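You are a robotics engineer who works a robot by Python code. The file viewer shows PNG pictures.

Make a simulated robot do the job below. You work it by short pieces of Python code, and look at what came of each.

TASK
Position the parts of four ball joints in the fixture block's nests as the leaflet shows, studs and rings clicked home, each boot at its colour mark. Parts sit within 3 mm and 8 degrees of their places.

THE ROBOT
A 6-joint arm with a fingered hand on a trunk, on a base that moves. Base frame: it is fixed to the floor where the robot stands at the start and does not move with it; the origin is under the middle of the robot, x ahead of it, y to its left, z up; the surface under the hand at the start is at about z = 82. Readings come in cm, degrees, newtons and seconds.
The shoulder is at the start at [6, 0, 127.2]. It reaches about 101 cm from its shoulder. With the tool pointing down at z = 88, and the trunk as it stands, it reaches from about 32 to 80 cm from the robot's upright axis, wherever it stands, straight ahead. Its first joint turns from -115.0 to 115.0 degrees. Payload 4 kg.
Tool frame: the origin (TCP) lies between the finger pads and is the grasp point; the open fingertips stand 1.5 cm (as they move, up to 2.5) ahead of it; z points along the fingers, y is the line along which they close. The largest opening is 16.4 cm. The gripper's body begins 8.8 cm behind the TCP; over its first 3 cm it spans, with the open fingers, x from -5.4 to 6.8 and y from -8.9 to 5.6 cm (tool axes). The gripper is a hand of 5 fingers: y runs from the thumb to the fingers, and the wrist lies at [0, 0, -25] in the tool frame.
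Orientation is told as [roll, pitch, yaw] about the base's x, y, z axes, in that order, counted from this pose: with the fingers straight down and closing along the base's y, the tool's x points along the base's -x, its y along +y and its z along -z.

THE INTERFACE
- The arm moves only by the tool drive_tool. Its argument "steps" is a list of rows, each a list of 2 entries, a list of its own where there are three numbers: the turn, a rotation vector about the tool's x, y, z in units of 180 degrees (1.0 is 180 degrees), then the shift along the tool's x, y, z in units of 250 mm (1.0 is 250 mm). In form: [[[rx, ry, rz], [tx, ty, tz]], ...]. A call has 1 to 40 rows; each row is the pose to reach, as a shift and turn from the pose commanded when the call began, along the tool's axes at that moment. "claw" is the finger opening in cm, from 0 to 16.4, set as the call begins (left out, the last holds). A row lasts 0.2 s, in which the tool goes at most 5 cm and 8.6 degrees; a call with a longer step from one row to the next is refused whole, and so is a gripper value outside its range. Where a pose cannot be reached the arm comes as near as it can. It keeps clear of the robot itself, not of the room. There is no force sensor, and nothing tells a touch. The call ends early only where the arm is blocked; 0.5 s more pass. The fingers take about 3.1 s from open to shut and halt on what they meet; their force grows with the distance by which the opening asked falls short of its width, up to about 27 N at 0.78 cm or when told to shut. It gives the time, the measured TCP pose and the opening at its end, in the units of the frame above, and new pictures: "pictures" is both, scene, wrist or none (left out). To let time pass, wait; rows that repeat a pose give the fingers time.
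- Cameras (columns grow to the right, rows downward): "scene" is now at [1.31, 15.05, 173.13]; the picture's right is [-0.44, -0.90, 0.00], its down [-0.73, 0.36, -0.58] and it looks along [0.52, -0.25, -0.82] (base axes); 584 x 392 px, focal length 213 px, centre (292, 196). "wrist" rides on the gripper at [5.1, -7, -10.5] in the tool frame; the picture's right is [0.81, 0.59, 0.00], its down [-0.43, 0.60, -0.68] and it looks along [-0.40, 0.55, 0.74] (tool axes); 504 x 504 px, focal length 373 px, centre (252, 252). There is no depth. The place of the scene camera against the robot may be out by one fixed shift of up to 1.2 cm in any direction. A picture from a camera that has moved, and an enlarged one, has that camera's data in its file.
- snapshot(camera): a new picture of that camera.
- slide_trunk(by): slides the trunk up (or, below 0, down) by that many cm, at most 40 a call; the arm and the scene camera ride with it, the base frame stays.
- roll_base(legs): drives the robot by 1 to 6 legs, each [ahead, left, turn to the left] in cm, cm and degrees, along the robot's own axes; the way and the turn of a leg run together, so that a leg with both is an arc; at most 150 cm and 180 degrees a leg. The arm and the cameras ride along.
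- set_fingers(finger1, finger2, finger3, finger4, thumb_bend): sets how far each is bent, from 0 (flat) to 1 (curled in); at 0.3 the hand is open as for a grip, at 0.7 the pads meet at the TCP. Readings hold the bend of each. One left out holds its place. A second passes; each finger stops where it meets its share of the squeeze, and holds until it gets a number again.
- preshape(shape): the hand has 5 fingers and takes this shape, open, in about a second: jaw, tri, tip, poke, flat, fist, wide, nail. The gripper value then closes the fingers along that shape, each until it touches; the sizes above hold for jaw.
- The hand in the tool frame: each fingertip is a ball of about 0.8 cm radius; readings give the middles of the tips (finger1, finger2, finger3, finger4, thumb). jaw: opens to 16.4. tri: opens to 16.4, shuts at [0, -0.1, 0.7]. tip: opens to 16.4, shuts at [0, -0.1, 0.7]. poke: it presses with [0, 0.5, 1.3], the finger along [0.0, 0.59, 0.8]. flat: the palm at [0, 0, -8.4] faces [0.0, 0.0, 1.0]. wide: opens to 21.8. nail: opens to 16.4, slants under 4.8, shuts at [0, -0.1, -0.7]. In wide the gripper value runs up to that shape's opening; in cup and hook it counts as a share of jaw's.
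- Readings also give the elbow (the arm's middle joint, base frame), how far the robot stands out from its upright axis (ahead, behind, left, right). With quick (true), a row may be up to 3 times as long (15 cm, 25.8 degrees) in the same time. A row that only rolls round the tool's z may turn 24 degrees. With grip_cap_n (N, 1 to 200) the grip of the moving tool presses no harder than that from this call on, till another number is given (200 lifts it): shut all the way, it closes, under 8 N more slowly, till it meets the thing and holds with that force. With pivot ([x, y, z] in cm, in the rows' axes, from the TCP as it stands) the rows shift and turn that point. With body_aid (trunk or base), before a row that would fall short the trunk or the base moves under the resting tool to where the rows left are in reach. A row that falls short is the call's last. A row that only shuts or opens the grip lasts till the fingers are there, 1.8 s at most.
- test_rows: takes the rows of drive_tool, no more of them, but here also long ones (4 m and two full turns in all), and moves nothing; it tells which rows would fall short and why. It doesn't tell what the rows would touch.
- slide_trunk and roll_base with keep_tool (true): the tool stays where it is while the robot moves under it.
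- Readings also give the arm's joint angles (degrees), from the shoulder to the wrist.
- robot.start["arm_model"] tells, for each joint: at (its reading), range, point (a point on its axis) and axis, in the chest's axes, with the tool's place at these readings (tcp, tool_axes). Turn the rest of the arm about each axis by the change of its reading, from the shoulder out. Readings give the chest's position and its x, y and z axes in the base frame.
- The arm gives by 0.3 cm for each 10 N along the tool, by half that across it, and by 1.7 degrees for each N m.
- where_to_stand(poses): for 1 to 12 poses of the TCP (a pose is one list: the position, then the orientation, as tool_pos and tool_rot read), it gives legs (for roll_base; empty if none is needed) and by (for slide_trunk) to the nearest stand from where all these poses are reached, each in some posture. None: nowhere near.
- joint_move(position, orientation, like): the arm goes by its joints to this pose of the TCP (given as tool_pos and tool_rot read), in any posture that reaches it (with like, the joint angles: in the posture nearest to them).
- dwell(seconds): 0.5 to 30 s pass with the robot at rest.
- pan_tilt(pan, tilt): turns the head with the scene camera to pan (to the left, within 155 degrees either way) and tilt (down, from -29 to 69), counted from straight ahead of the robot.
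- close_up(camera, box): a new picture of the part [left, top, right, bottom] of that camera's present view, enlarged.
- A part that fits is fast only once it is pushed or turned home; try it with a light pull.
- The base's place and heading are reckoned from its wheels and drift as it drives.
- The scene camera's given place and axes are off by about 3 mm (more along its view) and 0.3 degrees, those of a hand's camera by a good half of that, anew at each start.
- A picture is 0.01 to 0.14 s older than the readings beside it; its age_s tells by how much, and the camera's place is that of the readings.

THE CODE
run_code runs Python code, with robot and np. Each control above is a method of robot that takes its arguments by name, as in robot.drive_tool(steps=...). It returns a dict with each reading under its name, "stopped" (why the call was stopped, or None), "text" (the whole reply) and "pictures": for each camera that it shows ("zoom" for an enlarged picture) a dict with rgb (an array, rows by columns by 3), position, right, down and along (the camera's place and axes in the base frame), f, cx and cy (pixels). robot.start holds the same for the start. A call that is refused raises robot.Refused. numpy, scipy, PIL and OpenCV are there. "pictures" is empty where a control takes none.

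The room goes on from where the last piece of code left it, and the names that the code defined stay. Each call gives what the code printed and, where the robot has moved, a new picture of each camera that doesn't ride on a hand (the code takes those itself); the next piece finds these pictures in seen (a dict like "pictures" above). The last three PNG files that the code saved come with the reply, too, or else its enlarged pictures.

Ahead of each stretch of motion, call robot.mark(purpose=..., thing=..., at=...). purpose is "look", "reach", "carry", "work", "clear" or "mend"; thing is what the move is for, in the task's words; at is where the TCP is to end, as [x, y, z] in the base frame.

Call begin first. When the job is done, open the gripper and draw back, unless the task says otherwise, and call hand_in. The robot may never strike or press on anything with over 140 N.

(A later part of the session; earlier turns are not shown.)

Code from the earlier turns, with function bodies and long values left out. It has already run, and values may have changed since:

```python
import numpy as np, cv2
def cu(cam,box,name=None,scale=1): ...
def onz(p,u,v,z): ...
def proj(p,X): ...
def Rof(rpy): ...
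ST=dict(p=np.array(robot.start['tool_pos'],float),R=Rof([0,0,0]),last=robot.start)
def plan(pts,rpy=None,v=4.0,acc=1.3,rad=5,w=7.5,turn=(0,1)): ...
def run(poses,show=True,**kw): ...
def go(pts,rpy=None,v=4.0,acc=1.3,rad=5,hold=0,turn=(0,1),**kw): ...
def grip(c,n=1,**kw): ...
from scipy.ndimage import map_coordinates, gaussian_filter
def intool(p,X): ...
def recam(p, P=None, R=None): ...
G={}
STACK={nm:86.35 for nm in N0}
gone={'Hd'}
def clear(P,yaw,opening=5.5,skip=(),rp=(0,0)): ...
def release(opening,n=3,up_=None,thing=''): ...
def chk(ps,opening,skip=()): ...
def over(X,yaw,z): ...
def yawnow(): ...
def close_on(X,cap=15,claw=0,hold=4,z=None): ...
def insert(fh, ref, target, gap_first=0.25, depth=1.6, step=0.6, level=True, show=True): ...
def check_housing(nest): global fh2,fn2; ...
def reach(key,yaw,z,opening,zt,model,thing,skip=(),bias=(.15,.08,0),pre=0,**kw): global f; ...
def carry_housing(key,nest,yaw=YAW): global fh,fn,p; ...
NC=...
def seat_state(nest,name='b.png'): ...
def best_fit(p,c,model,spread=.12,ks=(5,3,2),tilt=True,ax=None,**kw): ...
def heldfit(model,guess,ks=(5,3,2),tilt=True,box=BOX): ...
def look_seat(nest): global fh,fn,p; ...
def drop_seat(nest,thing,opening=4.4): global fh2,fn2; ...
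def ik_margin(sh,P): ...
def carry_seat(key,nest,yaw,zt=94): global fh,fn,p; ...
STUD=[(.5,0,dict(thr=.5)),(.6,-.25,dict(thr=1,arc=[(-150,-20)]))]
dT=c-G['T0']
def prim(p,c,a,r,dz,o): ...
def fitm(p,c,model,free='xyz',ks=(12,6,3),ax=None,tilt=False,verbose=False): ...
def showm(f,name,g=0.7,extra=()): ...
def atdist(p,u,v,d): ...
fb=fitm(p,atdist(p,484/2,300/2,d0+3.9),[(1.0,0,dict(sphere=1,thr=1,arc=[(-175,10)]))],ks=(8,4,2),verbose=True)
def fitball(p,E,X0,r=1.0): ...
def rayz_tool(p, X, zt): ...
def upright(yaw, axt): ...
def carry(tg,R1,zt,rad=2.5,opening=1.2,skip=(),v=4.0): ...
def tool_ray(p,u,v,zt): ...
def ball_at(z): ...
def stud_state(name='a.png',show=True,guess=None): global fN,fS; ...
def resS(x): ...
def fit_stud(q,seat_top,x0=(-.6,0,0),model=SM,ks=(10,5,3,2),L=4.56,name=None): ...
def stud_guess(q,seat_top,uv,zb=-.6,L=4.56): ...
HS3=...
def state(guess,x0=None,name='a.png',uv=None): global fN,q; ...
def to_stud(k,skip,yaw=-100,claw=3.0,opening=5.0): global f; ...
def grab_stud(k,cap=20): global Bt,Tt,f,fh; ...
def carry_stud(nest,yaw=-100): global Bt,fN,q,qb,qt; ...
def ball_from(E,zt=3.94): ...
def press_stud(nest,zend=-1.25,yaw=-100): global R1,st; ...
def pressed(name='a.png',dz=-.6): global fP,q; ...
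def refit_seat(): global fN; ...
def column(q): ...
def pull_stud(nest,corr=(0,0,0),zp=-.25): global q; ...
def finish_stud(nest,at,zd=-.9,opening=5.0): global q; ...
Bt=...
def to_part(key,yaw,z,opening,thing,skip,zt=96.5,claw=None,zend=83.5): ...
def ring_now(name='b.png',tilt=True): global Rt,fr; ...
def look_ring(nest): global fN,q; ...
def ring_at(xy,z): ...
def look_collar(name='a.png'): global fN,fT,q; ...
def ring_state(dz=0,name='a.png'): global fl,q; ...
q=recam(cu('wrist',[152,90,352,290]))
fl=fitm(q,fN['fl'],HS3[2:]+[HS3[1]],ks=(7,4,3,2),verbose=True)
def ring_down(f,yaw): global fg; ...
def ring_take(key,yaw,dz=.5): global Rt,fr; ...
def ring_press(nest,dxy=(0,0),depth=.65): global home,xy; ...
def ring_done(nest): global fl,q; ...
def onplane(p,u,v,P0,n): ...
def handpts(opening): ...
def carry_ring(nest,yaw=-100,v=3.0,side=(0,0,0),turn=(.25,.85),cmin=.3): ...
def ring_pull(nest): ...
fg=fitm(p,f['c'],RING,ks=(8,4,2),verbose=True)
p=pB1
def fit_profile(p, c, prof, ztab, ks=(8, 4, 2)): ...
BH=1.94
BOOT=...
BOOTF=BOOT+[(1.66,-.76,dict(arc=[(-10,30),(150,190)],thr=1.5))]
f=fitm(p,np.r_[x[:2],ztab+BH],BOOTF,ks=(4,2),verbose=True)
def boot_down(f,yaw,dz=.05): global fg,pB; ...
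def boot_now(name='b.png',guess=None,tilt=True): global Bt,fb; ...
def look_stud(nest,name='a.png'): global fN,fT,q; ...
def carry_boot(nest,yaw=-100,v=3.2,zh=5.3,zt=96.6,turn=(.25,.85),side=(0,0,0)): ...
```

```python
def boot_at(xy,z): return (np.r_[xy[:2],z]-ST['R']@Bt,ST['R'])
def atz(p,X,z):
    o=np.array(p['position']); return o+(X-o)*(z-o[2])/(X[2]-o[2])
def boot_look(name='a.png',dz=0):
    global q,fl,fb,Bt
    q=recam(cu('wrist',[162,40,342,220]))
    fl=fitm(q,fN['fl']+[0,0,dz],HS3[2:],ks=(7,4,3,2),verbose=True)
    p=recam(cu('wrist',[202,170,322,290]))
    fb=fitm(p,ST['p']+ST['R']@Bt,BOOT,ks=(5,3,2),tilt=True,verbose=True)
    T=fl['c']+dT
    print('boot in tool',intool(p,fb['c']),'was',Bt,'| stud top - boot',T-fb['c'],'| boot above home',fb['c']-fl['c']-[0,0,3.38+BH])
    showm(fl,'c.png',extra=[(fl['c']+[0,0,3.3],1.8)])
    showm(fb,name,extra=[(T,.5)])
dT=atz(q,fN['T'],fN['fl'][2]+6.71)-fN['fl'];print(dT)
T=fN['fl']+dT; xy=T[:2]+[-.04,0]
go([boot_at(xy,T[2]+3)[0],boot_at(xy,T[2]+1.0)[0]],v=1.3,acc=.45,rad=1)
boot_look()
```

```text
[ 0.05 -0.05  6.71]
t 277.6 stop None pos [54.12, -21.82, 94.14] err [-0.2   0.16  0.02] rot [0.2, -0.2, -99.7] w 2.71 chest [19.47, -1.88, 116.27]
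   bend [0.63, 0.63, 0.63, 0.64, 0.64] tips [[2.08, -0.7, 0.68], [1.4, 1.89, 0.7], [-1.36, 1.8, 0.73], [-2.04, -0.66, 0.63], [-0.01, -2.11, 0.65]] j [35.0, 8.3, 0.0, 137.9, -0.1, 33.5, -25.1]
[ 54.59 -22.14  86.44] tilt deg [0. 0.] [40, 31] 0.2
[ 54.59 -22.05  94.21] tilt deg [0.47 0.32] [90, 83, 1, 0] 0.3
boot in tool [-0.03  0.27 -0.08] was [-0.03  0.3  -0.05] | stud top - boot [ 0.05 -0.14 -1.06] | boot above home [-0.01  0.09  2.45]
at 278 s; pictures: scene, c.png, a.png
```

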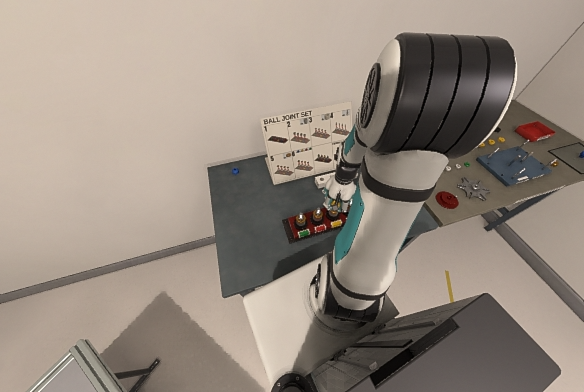

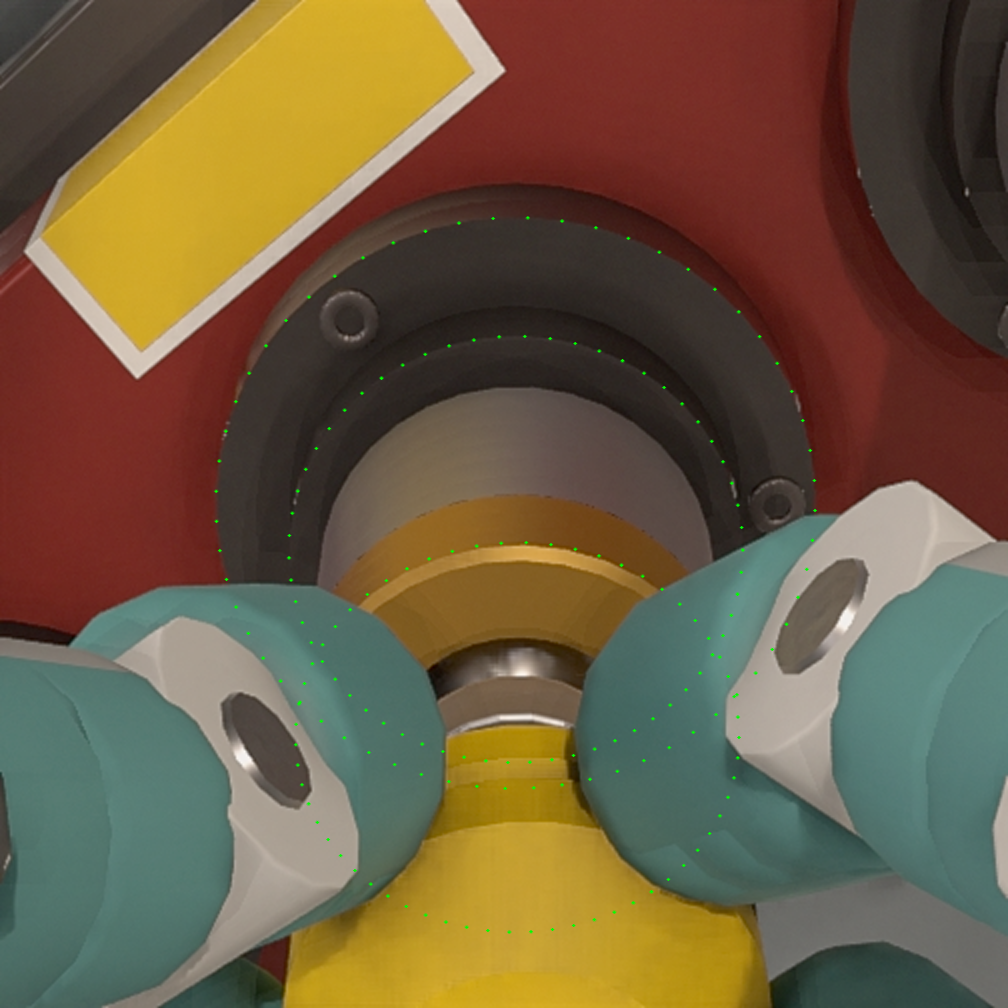

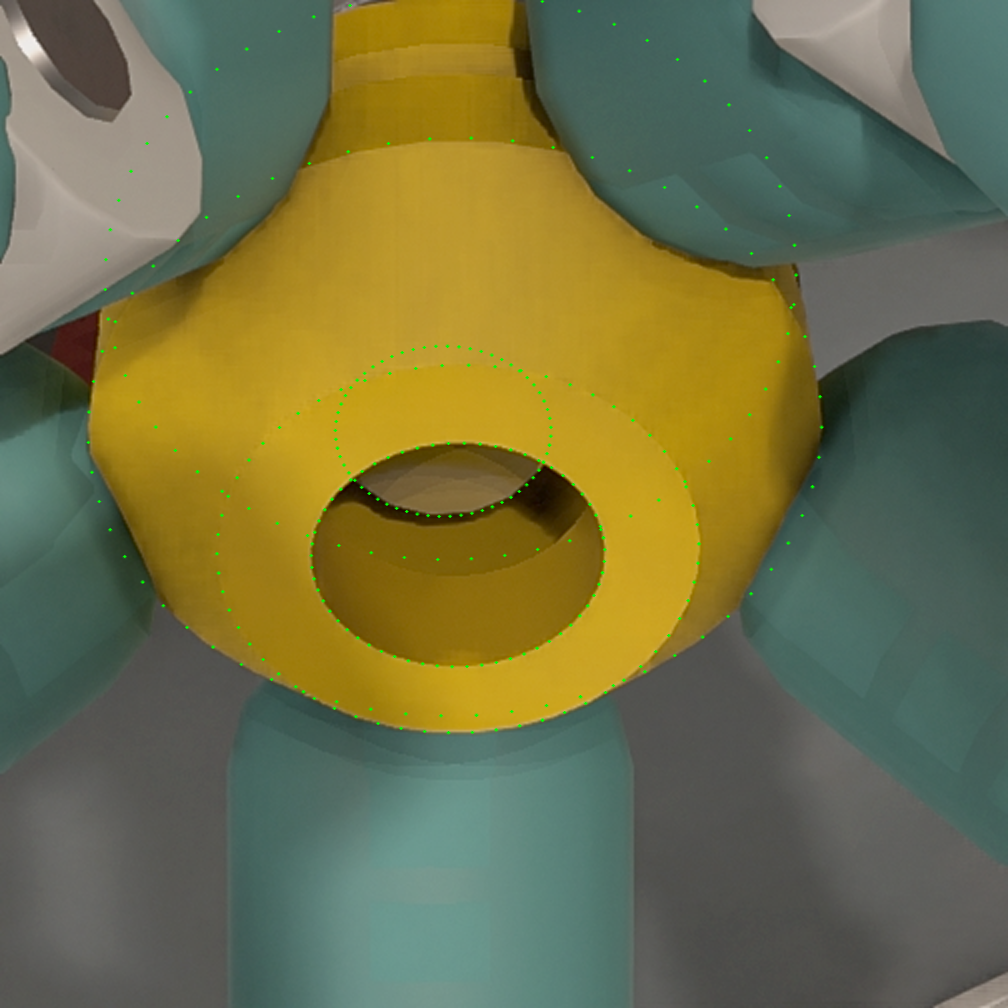

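```python
fN['fl']=fl['c'].copy(); T=fl['c']+dT
xy=xy+[.035,-.11]
run([boot_at(xy,T[2]+d) for d in (.9,.75,.55,.35,.2)])
def boot_look(name='a.png',dz=0):
    global q,fl,fb,Bt
    q=recam(cu('wrist',[162,50,342,230]))
    fl=fitm(q,fN['fl']+[0,0,dz],HS3[2:],ks=(7,4,3,2),verbose=True)
    p=recam(cu('wrist',[187,155,337,305]))
    fb=fitm(p,ST['p']+ST['R']@Bt,BOOT,ks=(5,3,2),tilt=True,verbose=True)
    T=fl['c']+dT
    print('boot in tool',intool(p,fb['c']),'was',Bt,'| stud top - boot',T-fb['c'],'| boot above home',fb['c']-fl['c']-[0,0,3.38+BH])
    showm(fl,'c.png',extra=[(fl['c']+[0,0,3.3],1.8)])
    showm(fb,name,extra=[(T,.5)])
boot_look()
```

```text
t 279.1 stop None pos [54.18, -22.17, 93.38] err [-0.18 -0.08  0.09] rot [0.3, -0.2, -99.7] w 2.71 chest [19.47, -1.88, 116.27]
   bend [0.63, 0.63, 0.63, 0.64, 0.64] tips [[2.08, -0.7, 0.68], [1.4, 1.89, 0.7], [-1.36, 1.8, 0.73], [-2.04, -0.66, 0.63], [-0.01, -2.11, 0.65]] j [35.2, 9.7, 0.0, 137.8, -0.1, 32.2, -25.3]
[ 54.52 -22.08  86.38] tilt deg [0. 0.] [39, 28] 0.24
[ 54.64 -22.18  93.34] tilt deg [0.18 0.52] [90, 81, 13, 8] 0.36
boot in tool [-0.05  0.3  -0.05] was [-0.03  0.3  -0.05] | stud top - boot [-0.07  0.05 -0.25] | boot above home [ 0.12 -0.1   1.64]
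at 279 s; pictures: scene, c.png, a.png
```

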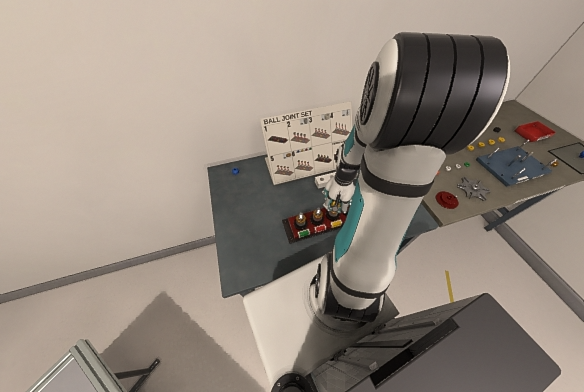

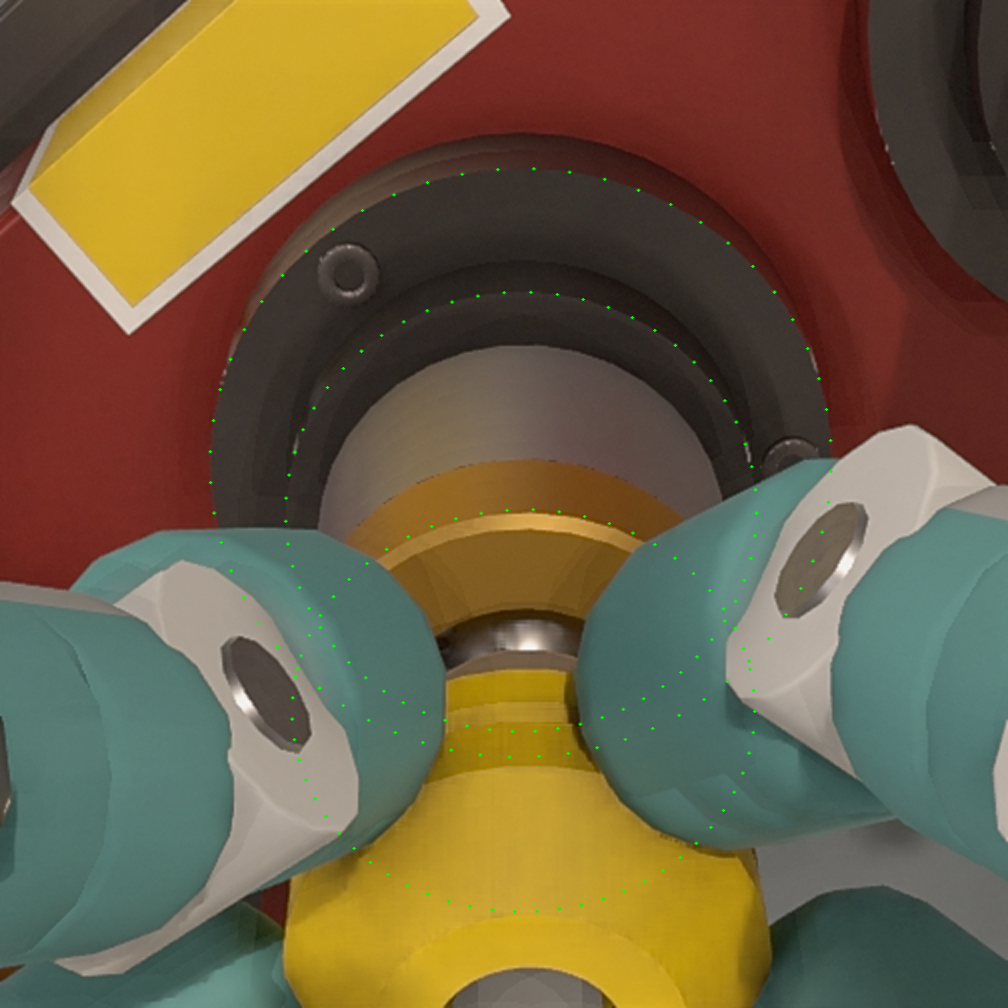

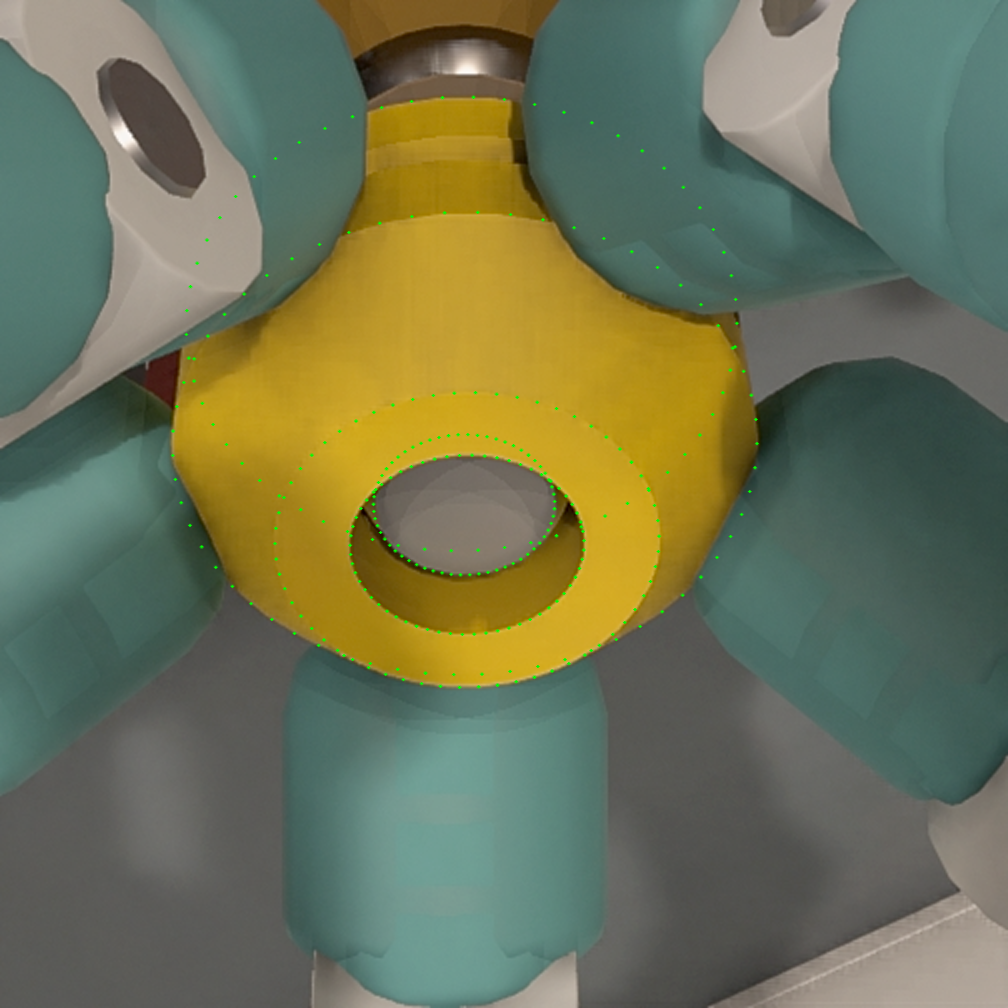

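```python
fN['fl']=fl['c'].copy(); home=fl['c'][2]+3.38+BH
xy0=xy.copy(); xy=xy+[-.07,.05]
run([boot_at(xy0+(xy-xy0)*min(1,(i+1)/3),home+d) for i,d in enumerate((1.35,1.0,.6,.25,0,-.12))])
boot_look(dz=-.1)
```

```text
t 280.5 stop None pos [54.11, -22.07, 91.51] err [-0.18 -0.03 -0.02] rot [0.2, -0.2, -99.7] w 2.71 chest [19.48, -1.89, 116.28]
   bend [0.63, 0.63, 0.63, 0.64, 0.64] tips [[2.08, -0.7, 0.68], [1.4, 1.89, 0.7], [-1.36, 1.8, 0.73], [-2.04, -0.66, 0.63], [-0.01, -2.11, 0.65]] j [35.0, 12.5, 0.0, 138.0, -0.2, 29.2, -25.1]
[ 54.49 -22.15  86.43] tilt deg [0. 0.] [36, 26] 0.24
[ 54.55 -22.14  91.63] tilt deg [-0.38  0.25] [70, 64, 6, 6] 0.41
boot in tool [-0.05  0.28 -0.1 ] was [-0.03  0.3  -0.05] | stud top - boot [-0.01 -0.06  1.51] | boot above home [ 0.06  0.01 -0.12]
at 280 s; pictures: scene, c.png, a.png
```

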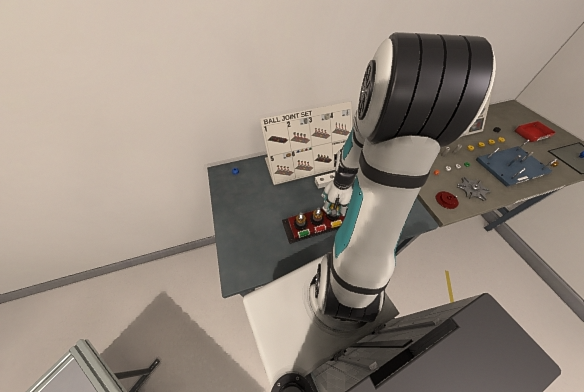

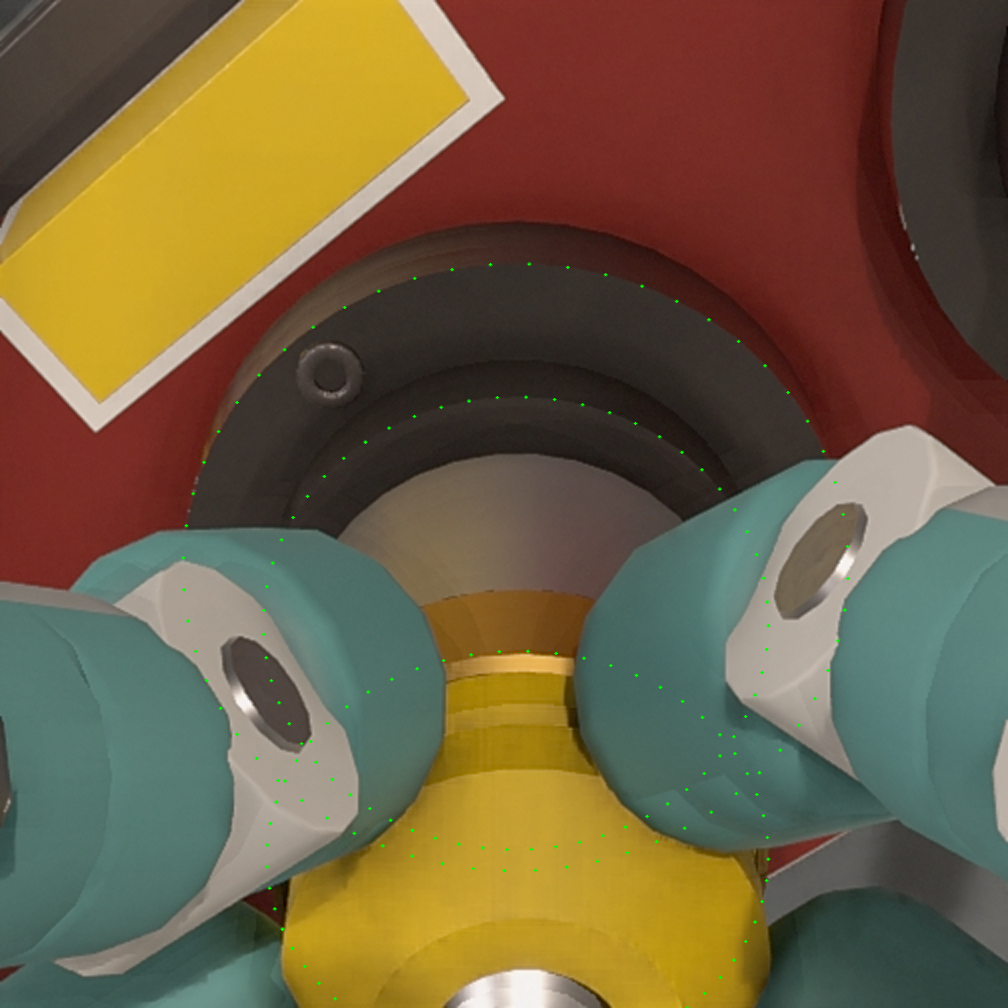

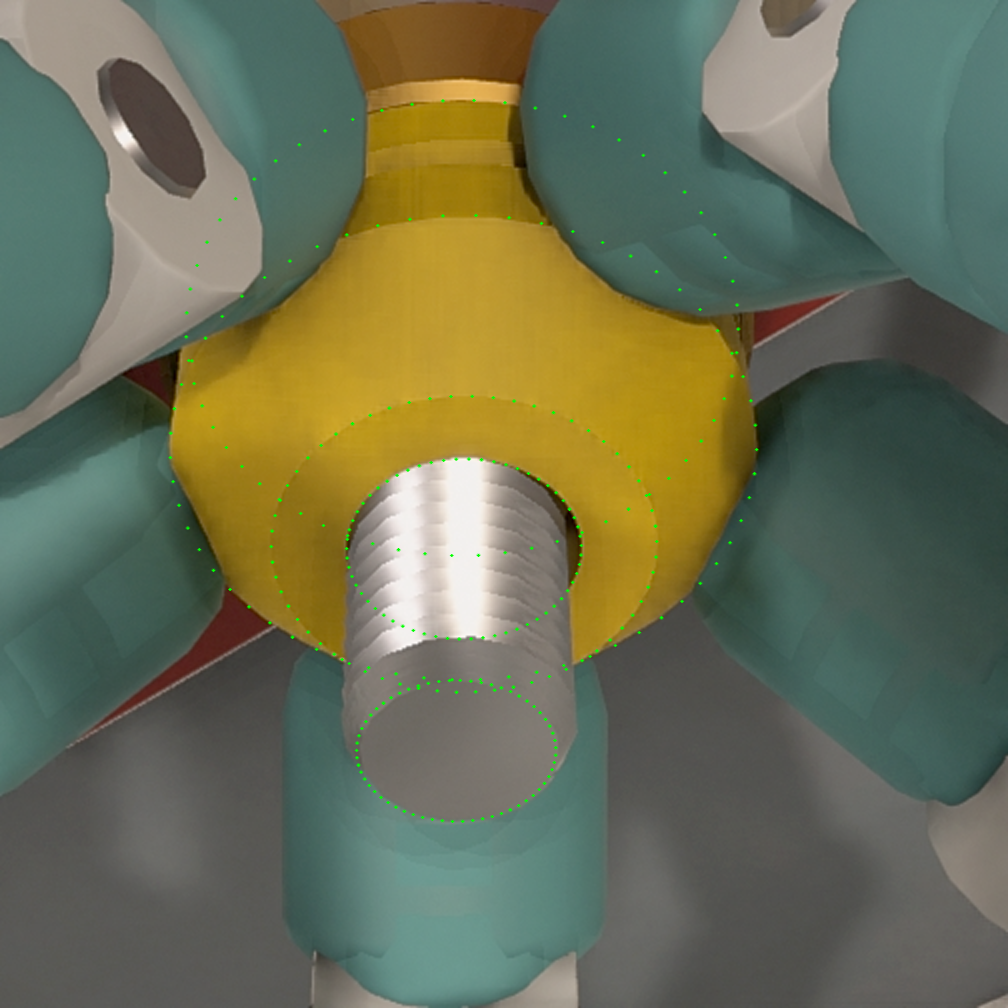

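```python
def boot_done(nest):
    global q,fl
    release(5.0,thing=f'{nest} boot'); STACK[nest]=91.3
    q=recam(cu('wrist',[147,95,357,305]))
    fl=fitm(q,fN['fl'],HS3[2:],ks=(7,4,3,2),verbose=True)
    b=fitm(q,fl['c']+[0,0,3.38+BH],BOOTF,ks=(5,3,2),tilt=True,verbose=True)
    print('boot off its place',b['c']-fl['c']-[0,0,3.38+BH])
    showm(b,'a.png',extra=[(fl['c']+[0,0,3.3],1.8),(fl['c']+[0,0,6.71],.5)])
boot_done('yellow')
for k in('Bgreen','Bred','Bblue'):
    print(k,[(y_,clear(over(G[k],y_,83.6),y_,5.0,skip=[k])[0]) for y_ in(-115,-100,-85)])
```

```text
[ 54.51 -22.18  86.44] tilt deg [0. 0.] [27, 22] 0.28
[ 54.55 -22.16  91.67] tilt deg [-0.51  0.38] [77, 73, 15, 16, 18] 0.39
boot off its place [ 0.04  0.02 -0.09]
Bgreen [(-115, (1.6, 'plate')), (-100, (1.7, 'plate')), (-85, (2.2, 'plate'))]
Bred [(-115, (5.9, 'Bgreen')), (-100, (5.3, 'Bgreen')), (-85, (5.2, 'Bgreen'))]
Bblue [(-115, (9.8, 'leaflet')), (-100, (9.8, 'leaflet')), (-85, (9.8, 'leaflet'))]
at 282 s; pictures: scene, a.png
```

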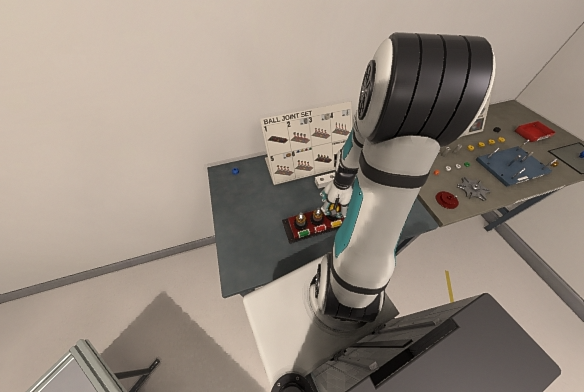

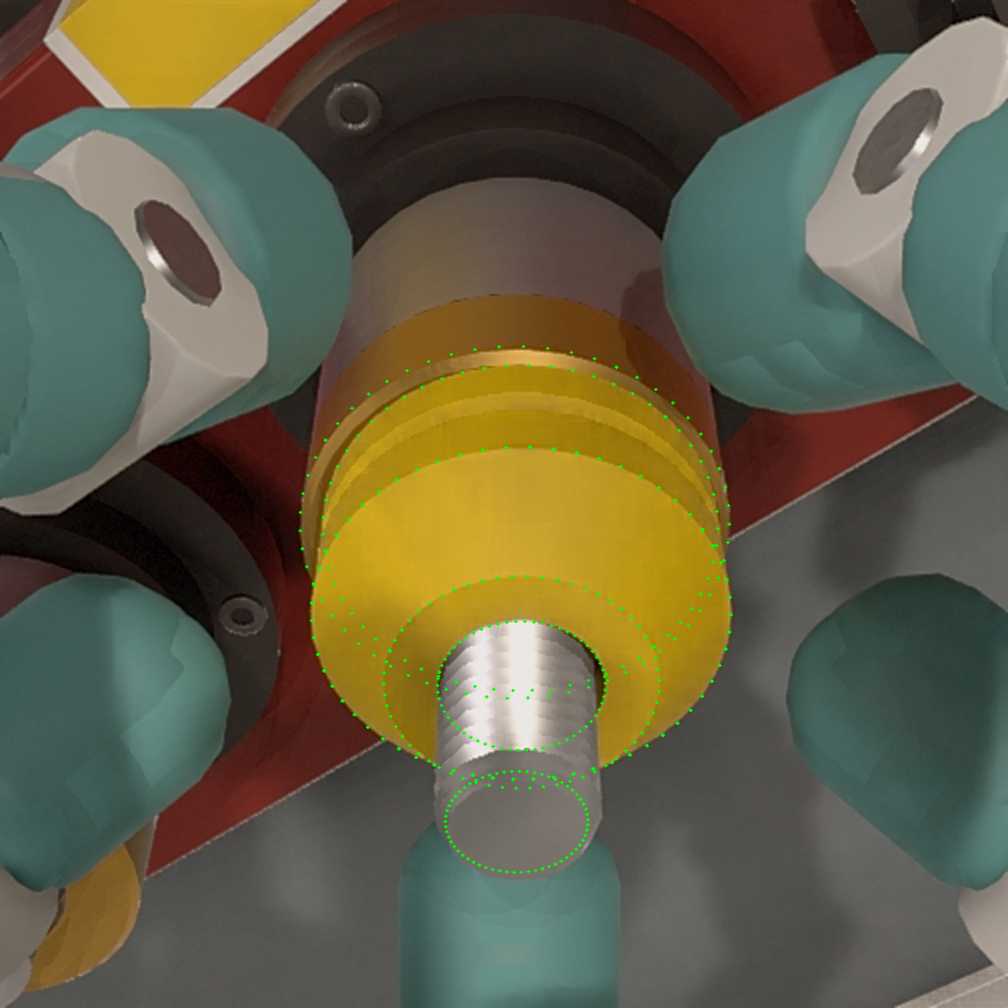

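```python
def find_boot(key,chan):
    global f,p
    p=recam(cu('wrist',[177,105,327,255]))
    im=gaussian_filter(np.asarray(p['rgb']).astype(float),(2,2,0))
    m=chan(im); from scipy.ndimage import label,binary_fill_holes
    L,n=label(m); k=np.argmax(np.bincount(L.ravel())[1:])+1; m=binary_fill_holes(L==k)
    v,u=np.nonzero(m); c=onz(p,u.mean()+.5,v.mean()+.5,81.75+.75); c[2]=81.75+BH
    f=best_fit(p,c,BOOTF,tilt=False,spread=.1,ks=(6,3,2));showm(f,'b.png');return f
for k in('Bgreen','Bred'): G[k]=G[k]+[-.25,0,-.2]
to_part('Bgreen',-100,87.6,5.0,'green boot',['stud yellow','nest yellow'],zt=96.0,zend=83.5)
f=find_boot('Bgreen',lambda im:(im[...,1]>1.35*im[...,0])&(im[...,1]>1.3*im[...,2]))
```

```text
clearance (1.15, 'stud blue row 4/11') | every row is in reach
t 285.0 stop None pos [54.82, -42.66, 87.69] err [-0.1  -0.17  0.09] rot [0.2, -0.2, -99.7] w 4.93 chest [19.66, -2.01, 116.31]
   bend [0.58, 0.58, 0.58, 0.58, 0.58] tips [[3.15, -1.03, 0.7], [1.92, 2.71, 0.74], [-1.93, 2.69, 0.56], [-3.13, -0.99, 0.7], [-0.01, -3.29, 0.68]] j [54.3, 34.1, 0.0, 110.0, 0.1, 35.5, -44.5]
[ 55.03 -42.64  83.51] tilt deg [0. 0.] [90, 89, 16, 16, 12] 0.33
at 285 s; pictures: scene, b.png
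```

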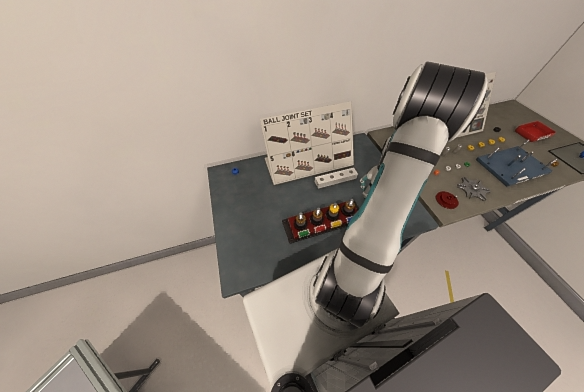

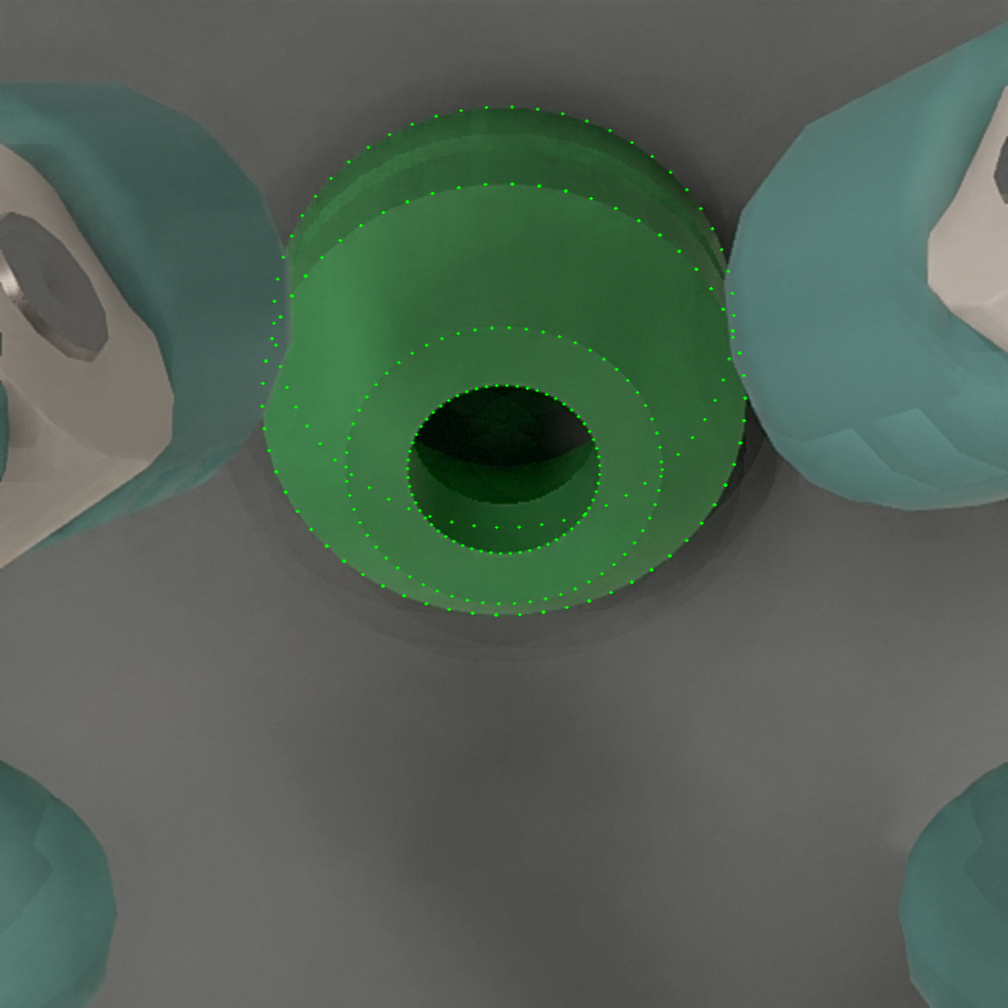

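```python
boot_down(f,-100,dz=0.0)
```

```text
t 286.2 stop None pos [54.8, -42.5, 83.59] err [-0.22  0.17  0.08] rot [0.2, -0.2, -99.8] w 4.4 chest [19.66, -2.02, 116.31]
   bend [0.59, 0.59, 0.59, 0.59, 0.59] tips [[2.87, -0.89, 0.71], [1.88, 2.52, 0.61], [-1.74, 2.49, 0.62], [-2.82, -0.95, 0.59], [-0.07, -2.99, 0.66]] j [54.3, 39.3, 0.0, 109.0, 0.1, 31.4, -44.5]
[ 55.14 -42.81  83.57] tilt deg [0. 0.] [90, 88, 9, 4, 18] 0.35
in tool [-0.12  0.14 -0.06]
at 286 s; pictures: scene, a.png
```

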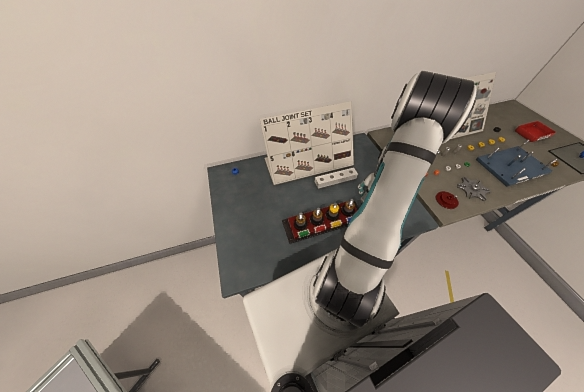

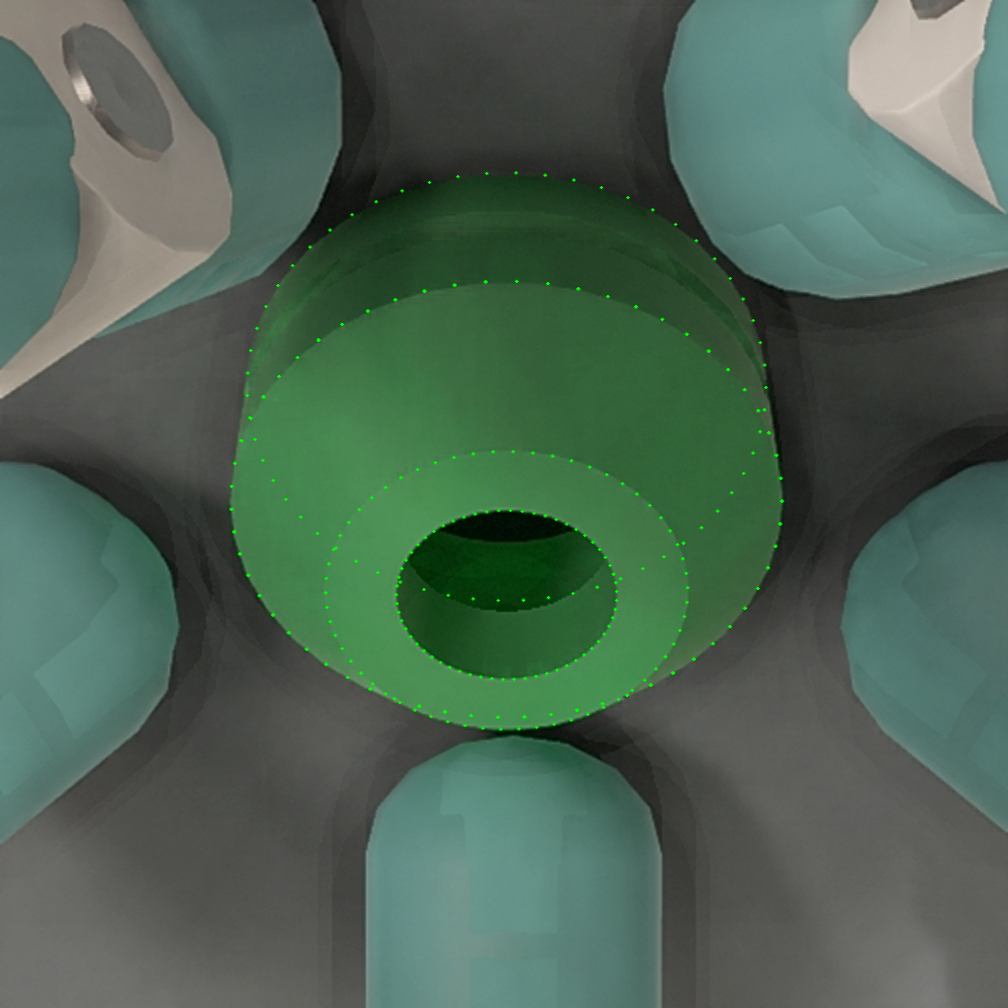

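```python
def boot_take(key,name):
    grip(0,grip_cap_n=5)
    boot_now('a.png',[-.05,.22,-.02])
    robot.mark(purpose='carry',thing=name,at=list(map(float,ST['p']+[0,0,2])))
    go([ST['p']+[0,0,2.0]],v=.8,acc=.25)
    boot_now('b.png'); gone.add(key)
boot_take('Bgreen','green boot')
```

```text
t 287.7 stop None pos [54.81, -42.51, 83.6] err [-0.21  0.16  0.09] rot [0.2, -0.3, -99.8] w 2.76 chest [19.66, -2.02, 116.31]
   bend [0.64, 0.63, 0.63, 0.63, 0.63] tips [[2.01, -0.6, 0.7], [1.25, 1.78, 0.57], [-1.45, 1.92, 0.65], [-2.17, -0.65, 0.55], [-0.08, -2.07, 0.62]] j [54.3, 39.3, 0.0, 109.1, 0.1, 31.3, -44.5]
[ 55.24 -42.95  83.59] tilt deg [ 0.29 -0.23] [90, 84, 5, 1] 0.32
boot in tool [-0.24  0.27 -0.07]
t 289.0 stop None pos [54.79, -42.76, 85.6] err [-0.23 -0.09  0.09] rot [0.2, -0.3, -99.8] w 2.7 chest [19.66, -2.0, 116.31]
   bend [0.64, 0.63, 0.63, 0.63, 0.63] tips [[2.01, -0.6, 0.7], [1.25, 1.78, 0.57], [-1.45, 1.92, 0.65], [-2.18, -0.68, 0.65], [-0.08, -2.07, 0.62]] j [54.3, 36.8, 0.0, 109.4, 0.1, 33.4, -44.5]
[ 55.23 -42.95  85.58] tilt deg [ 0.14 -0.58] [90, 86, 3, 2] 0.29
boot in tool [-0.24  0.26 -0.07]
at 289 s; pictures: scene, a.png, b.png
```

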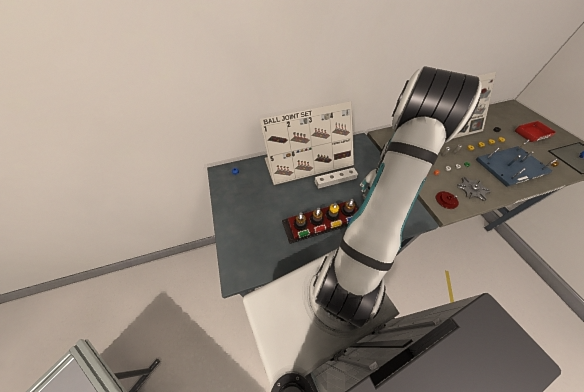

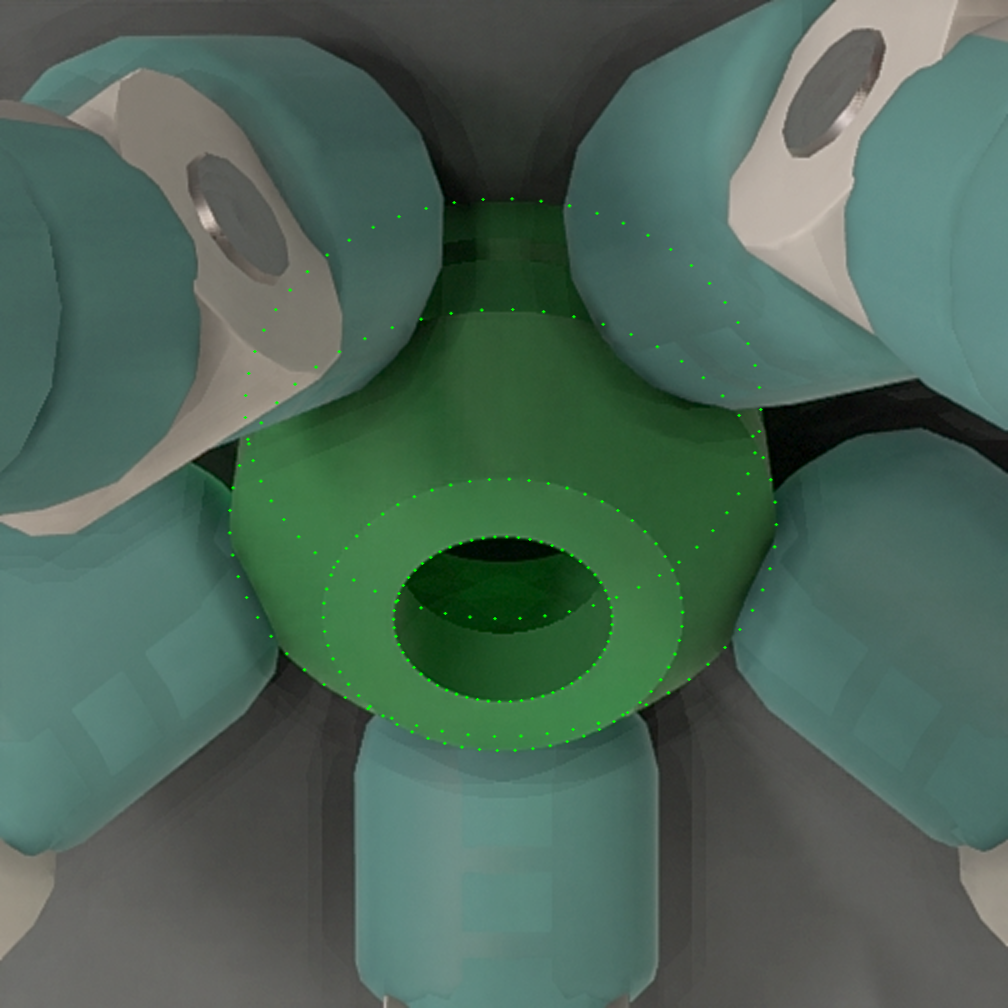

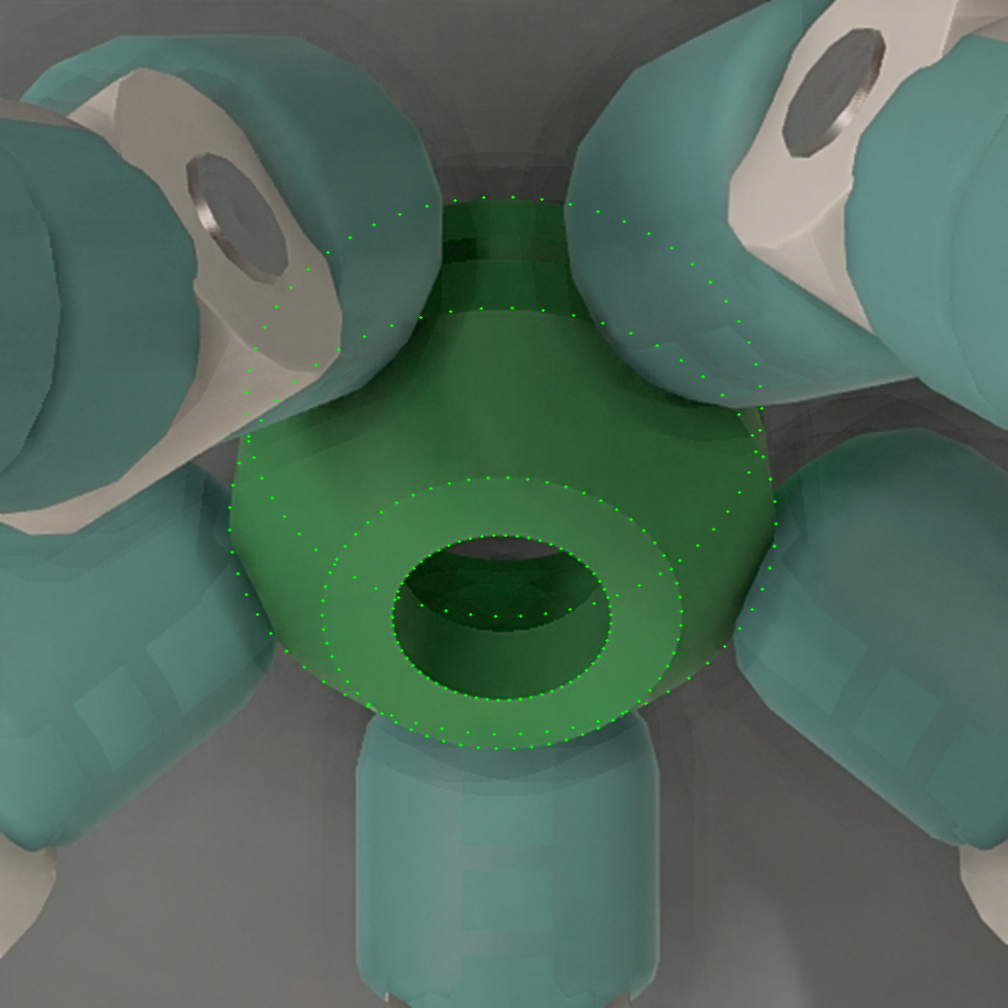

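```python
NC['green']=np.array([56.72,-8.24,86.42])
carry_boot('green',zh=5.0,zt=97.0)
```

```text
clearance (2.61, 'stud blue row 9/19') | every row is in reach
t 293.8 stop None pos [56.37, -8.05, 98.03] err [-0.14 -0.09 -0.1 ] rot [0.1, -0.2, -100.0] w 2.69 chest [19.5, -1.82, 116.18]
   bend [0.64, 0.63, 0.63, 0.63, 0.64] tips [[2.01, -0.6, 0.7], [1.25, 1.78, 0.57], [-1.45, 1.92, 0.65], [-2.17, -0.71, 0.56], [-0.04, -2.14, 0.74]] j [11.1, -2.4, 0.0, 142.6, -0.3, 39.5, -1.0]
[56.76 -8.23 98.17] tilt deg [-0.62  1.13] [90, 82, 11, 7] 0.34
boot in tool [-0.22  0.29 -0.04]
[56.57 -8.19 86.56] tilt deg [0. 0.] [40, 32] 0.24
[56.62 -8.19 89.94] tilt deg [0. 0.] [37, 34] 0.23
[56.67 -8.15 93.27] tilt deg [0. 0.] [57, 6] 0.54
ring - nest [ 0.05 -0.    3.38] stud top - nest [0.1  0.04 6.71] stud top - boot [-0.08  0.09 -4.9 ]
at 294 s; pictures: scene, b.png, c.png, a.png
```

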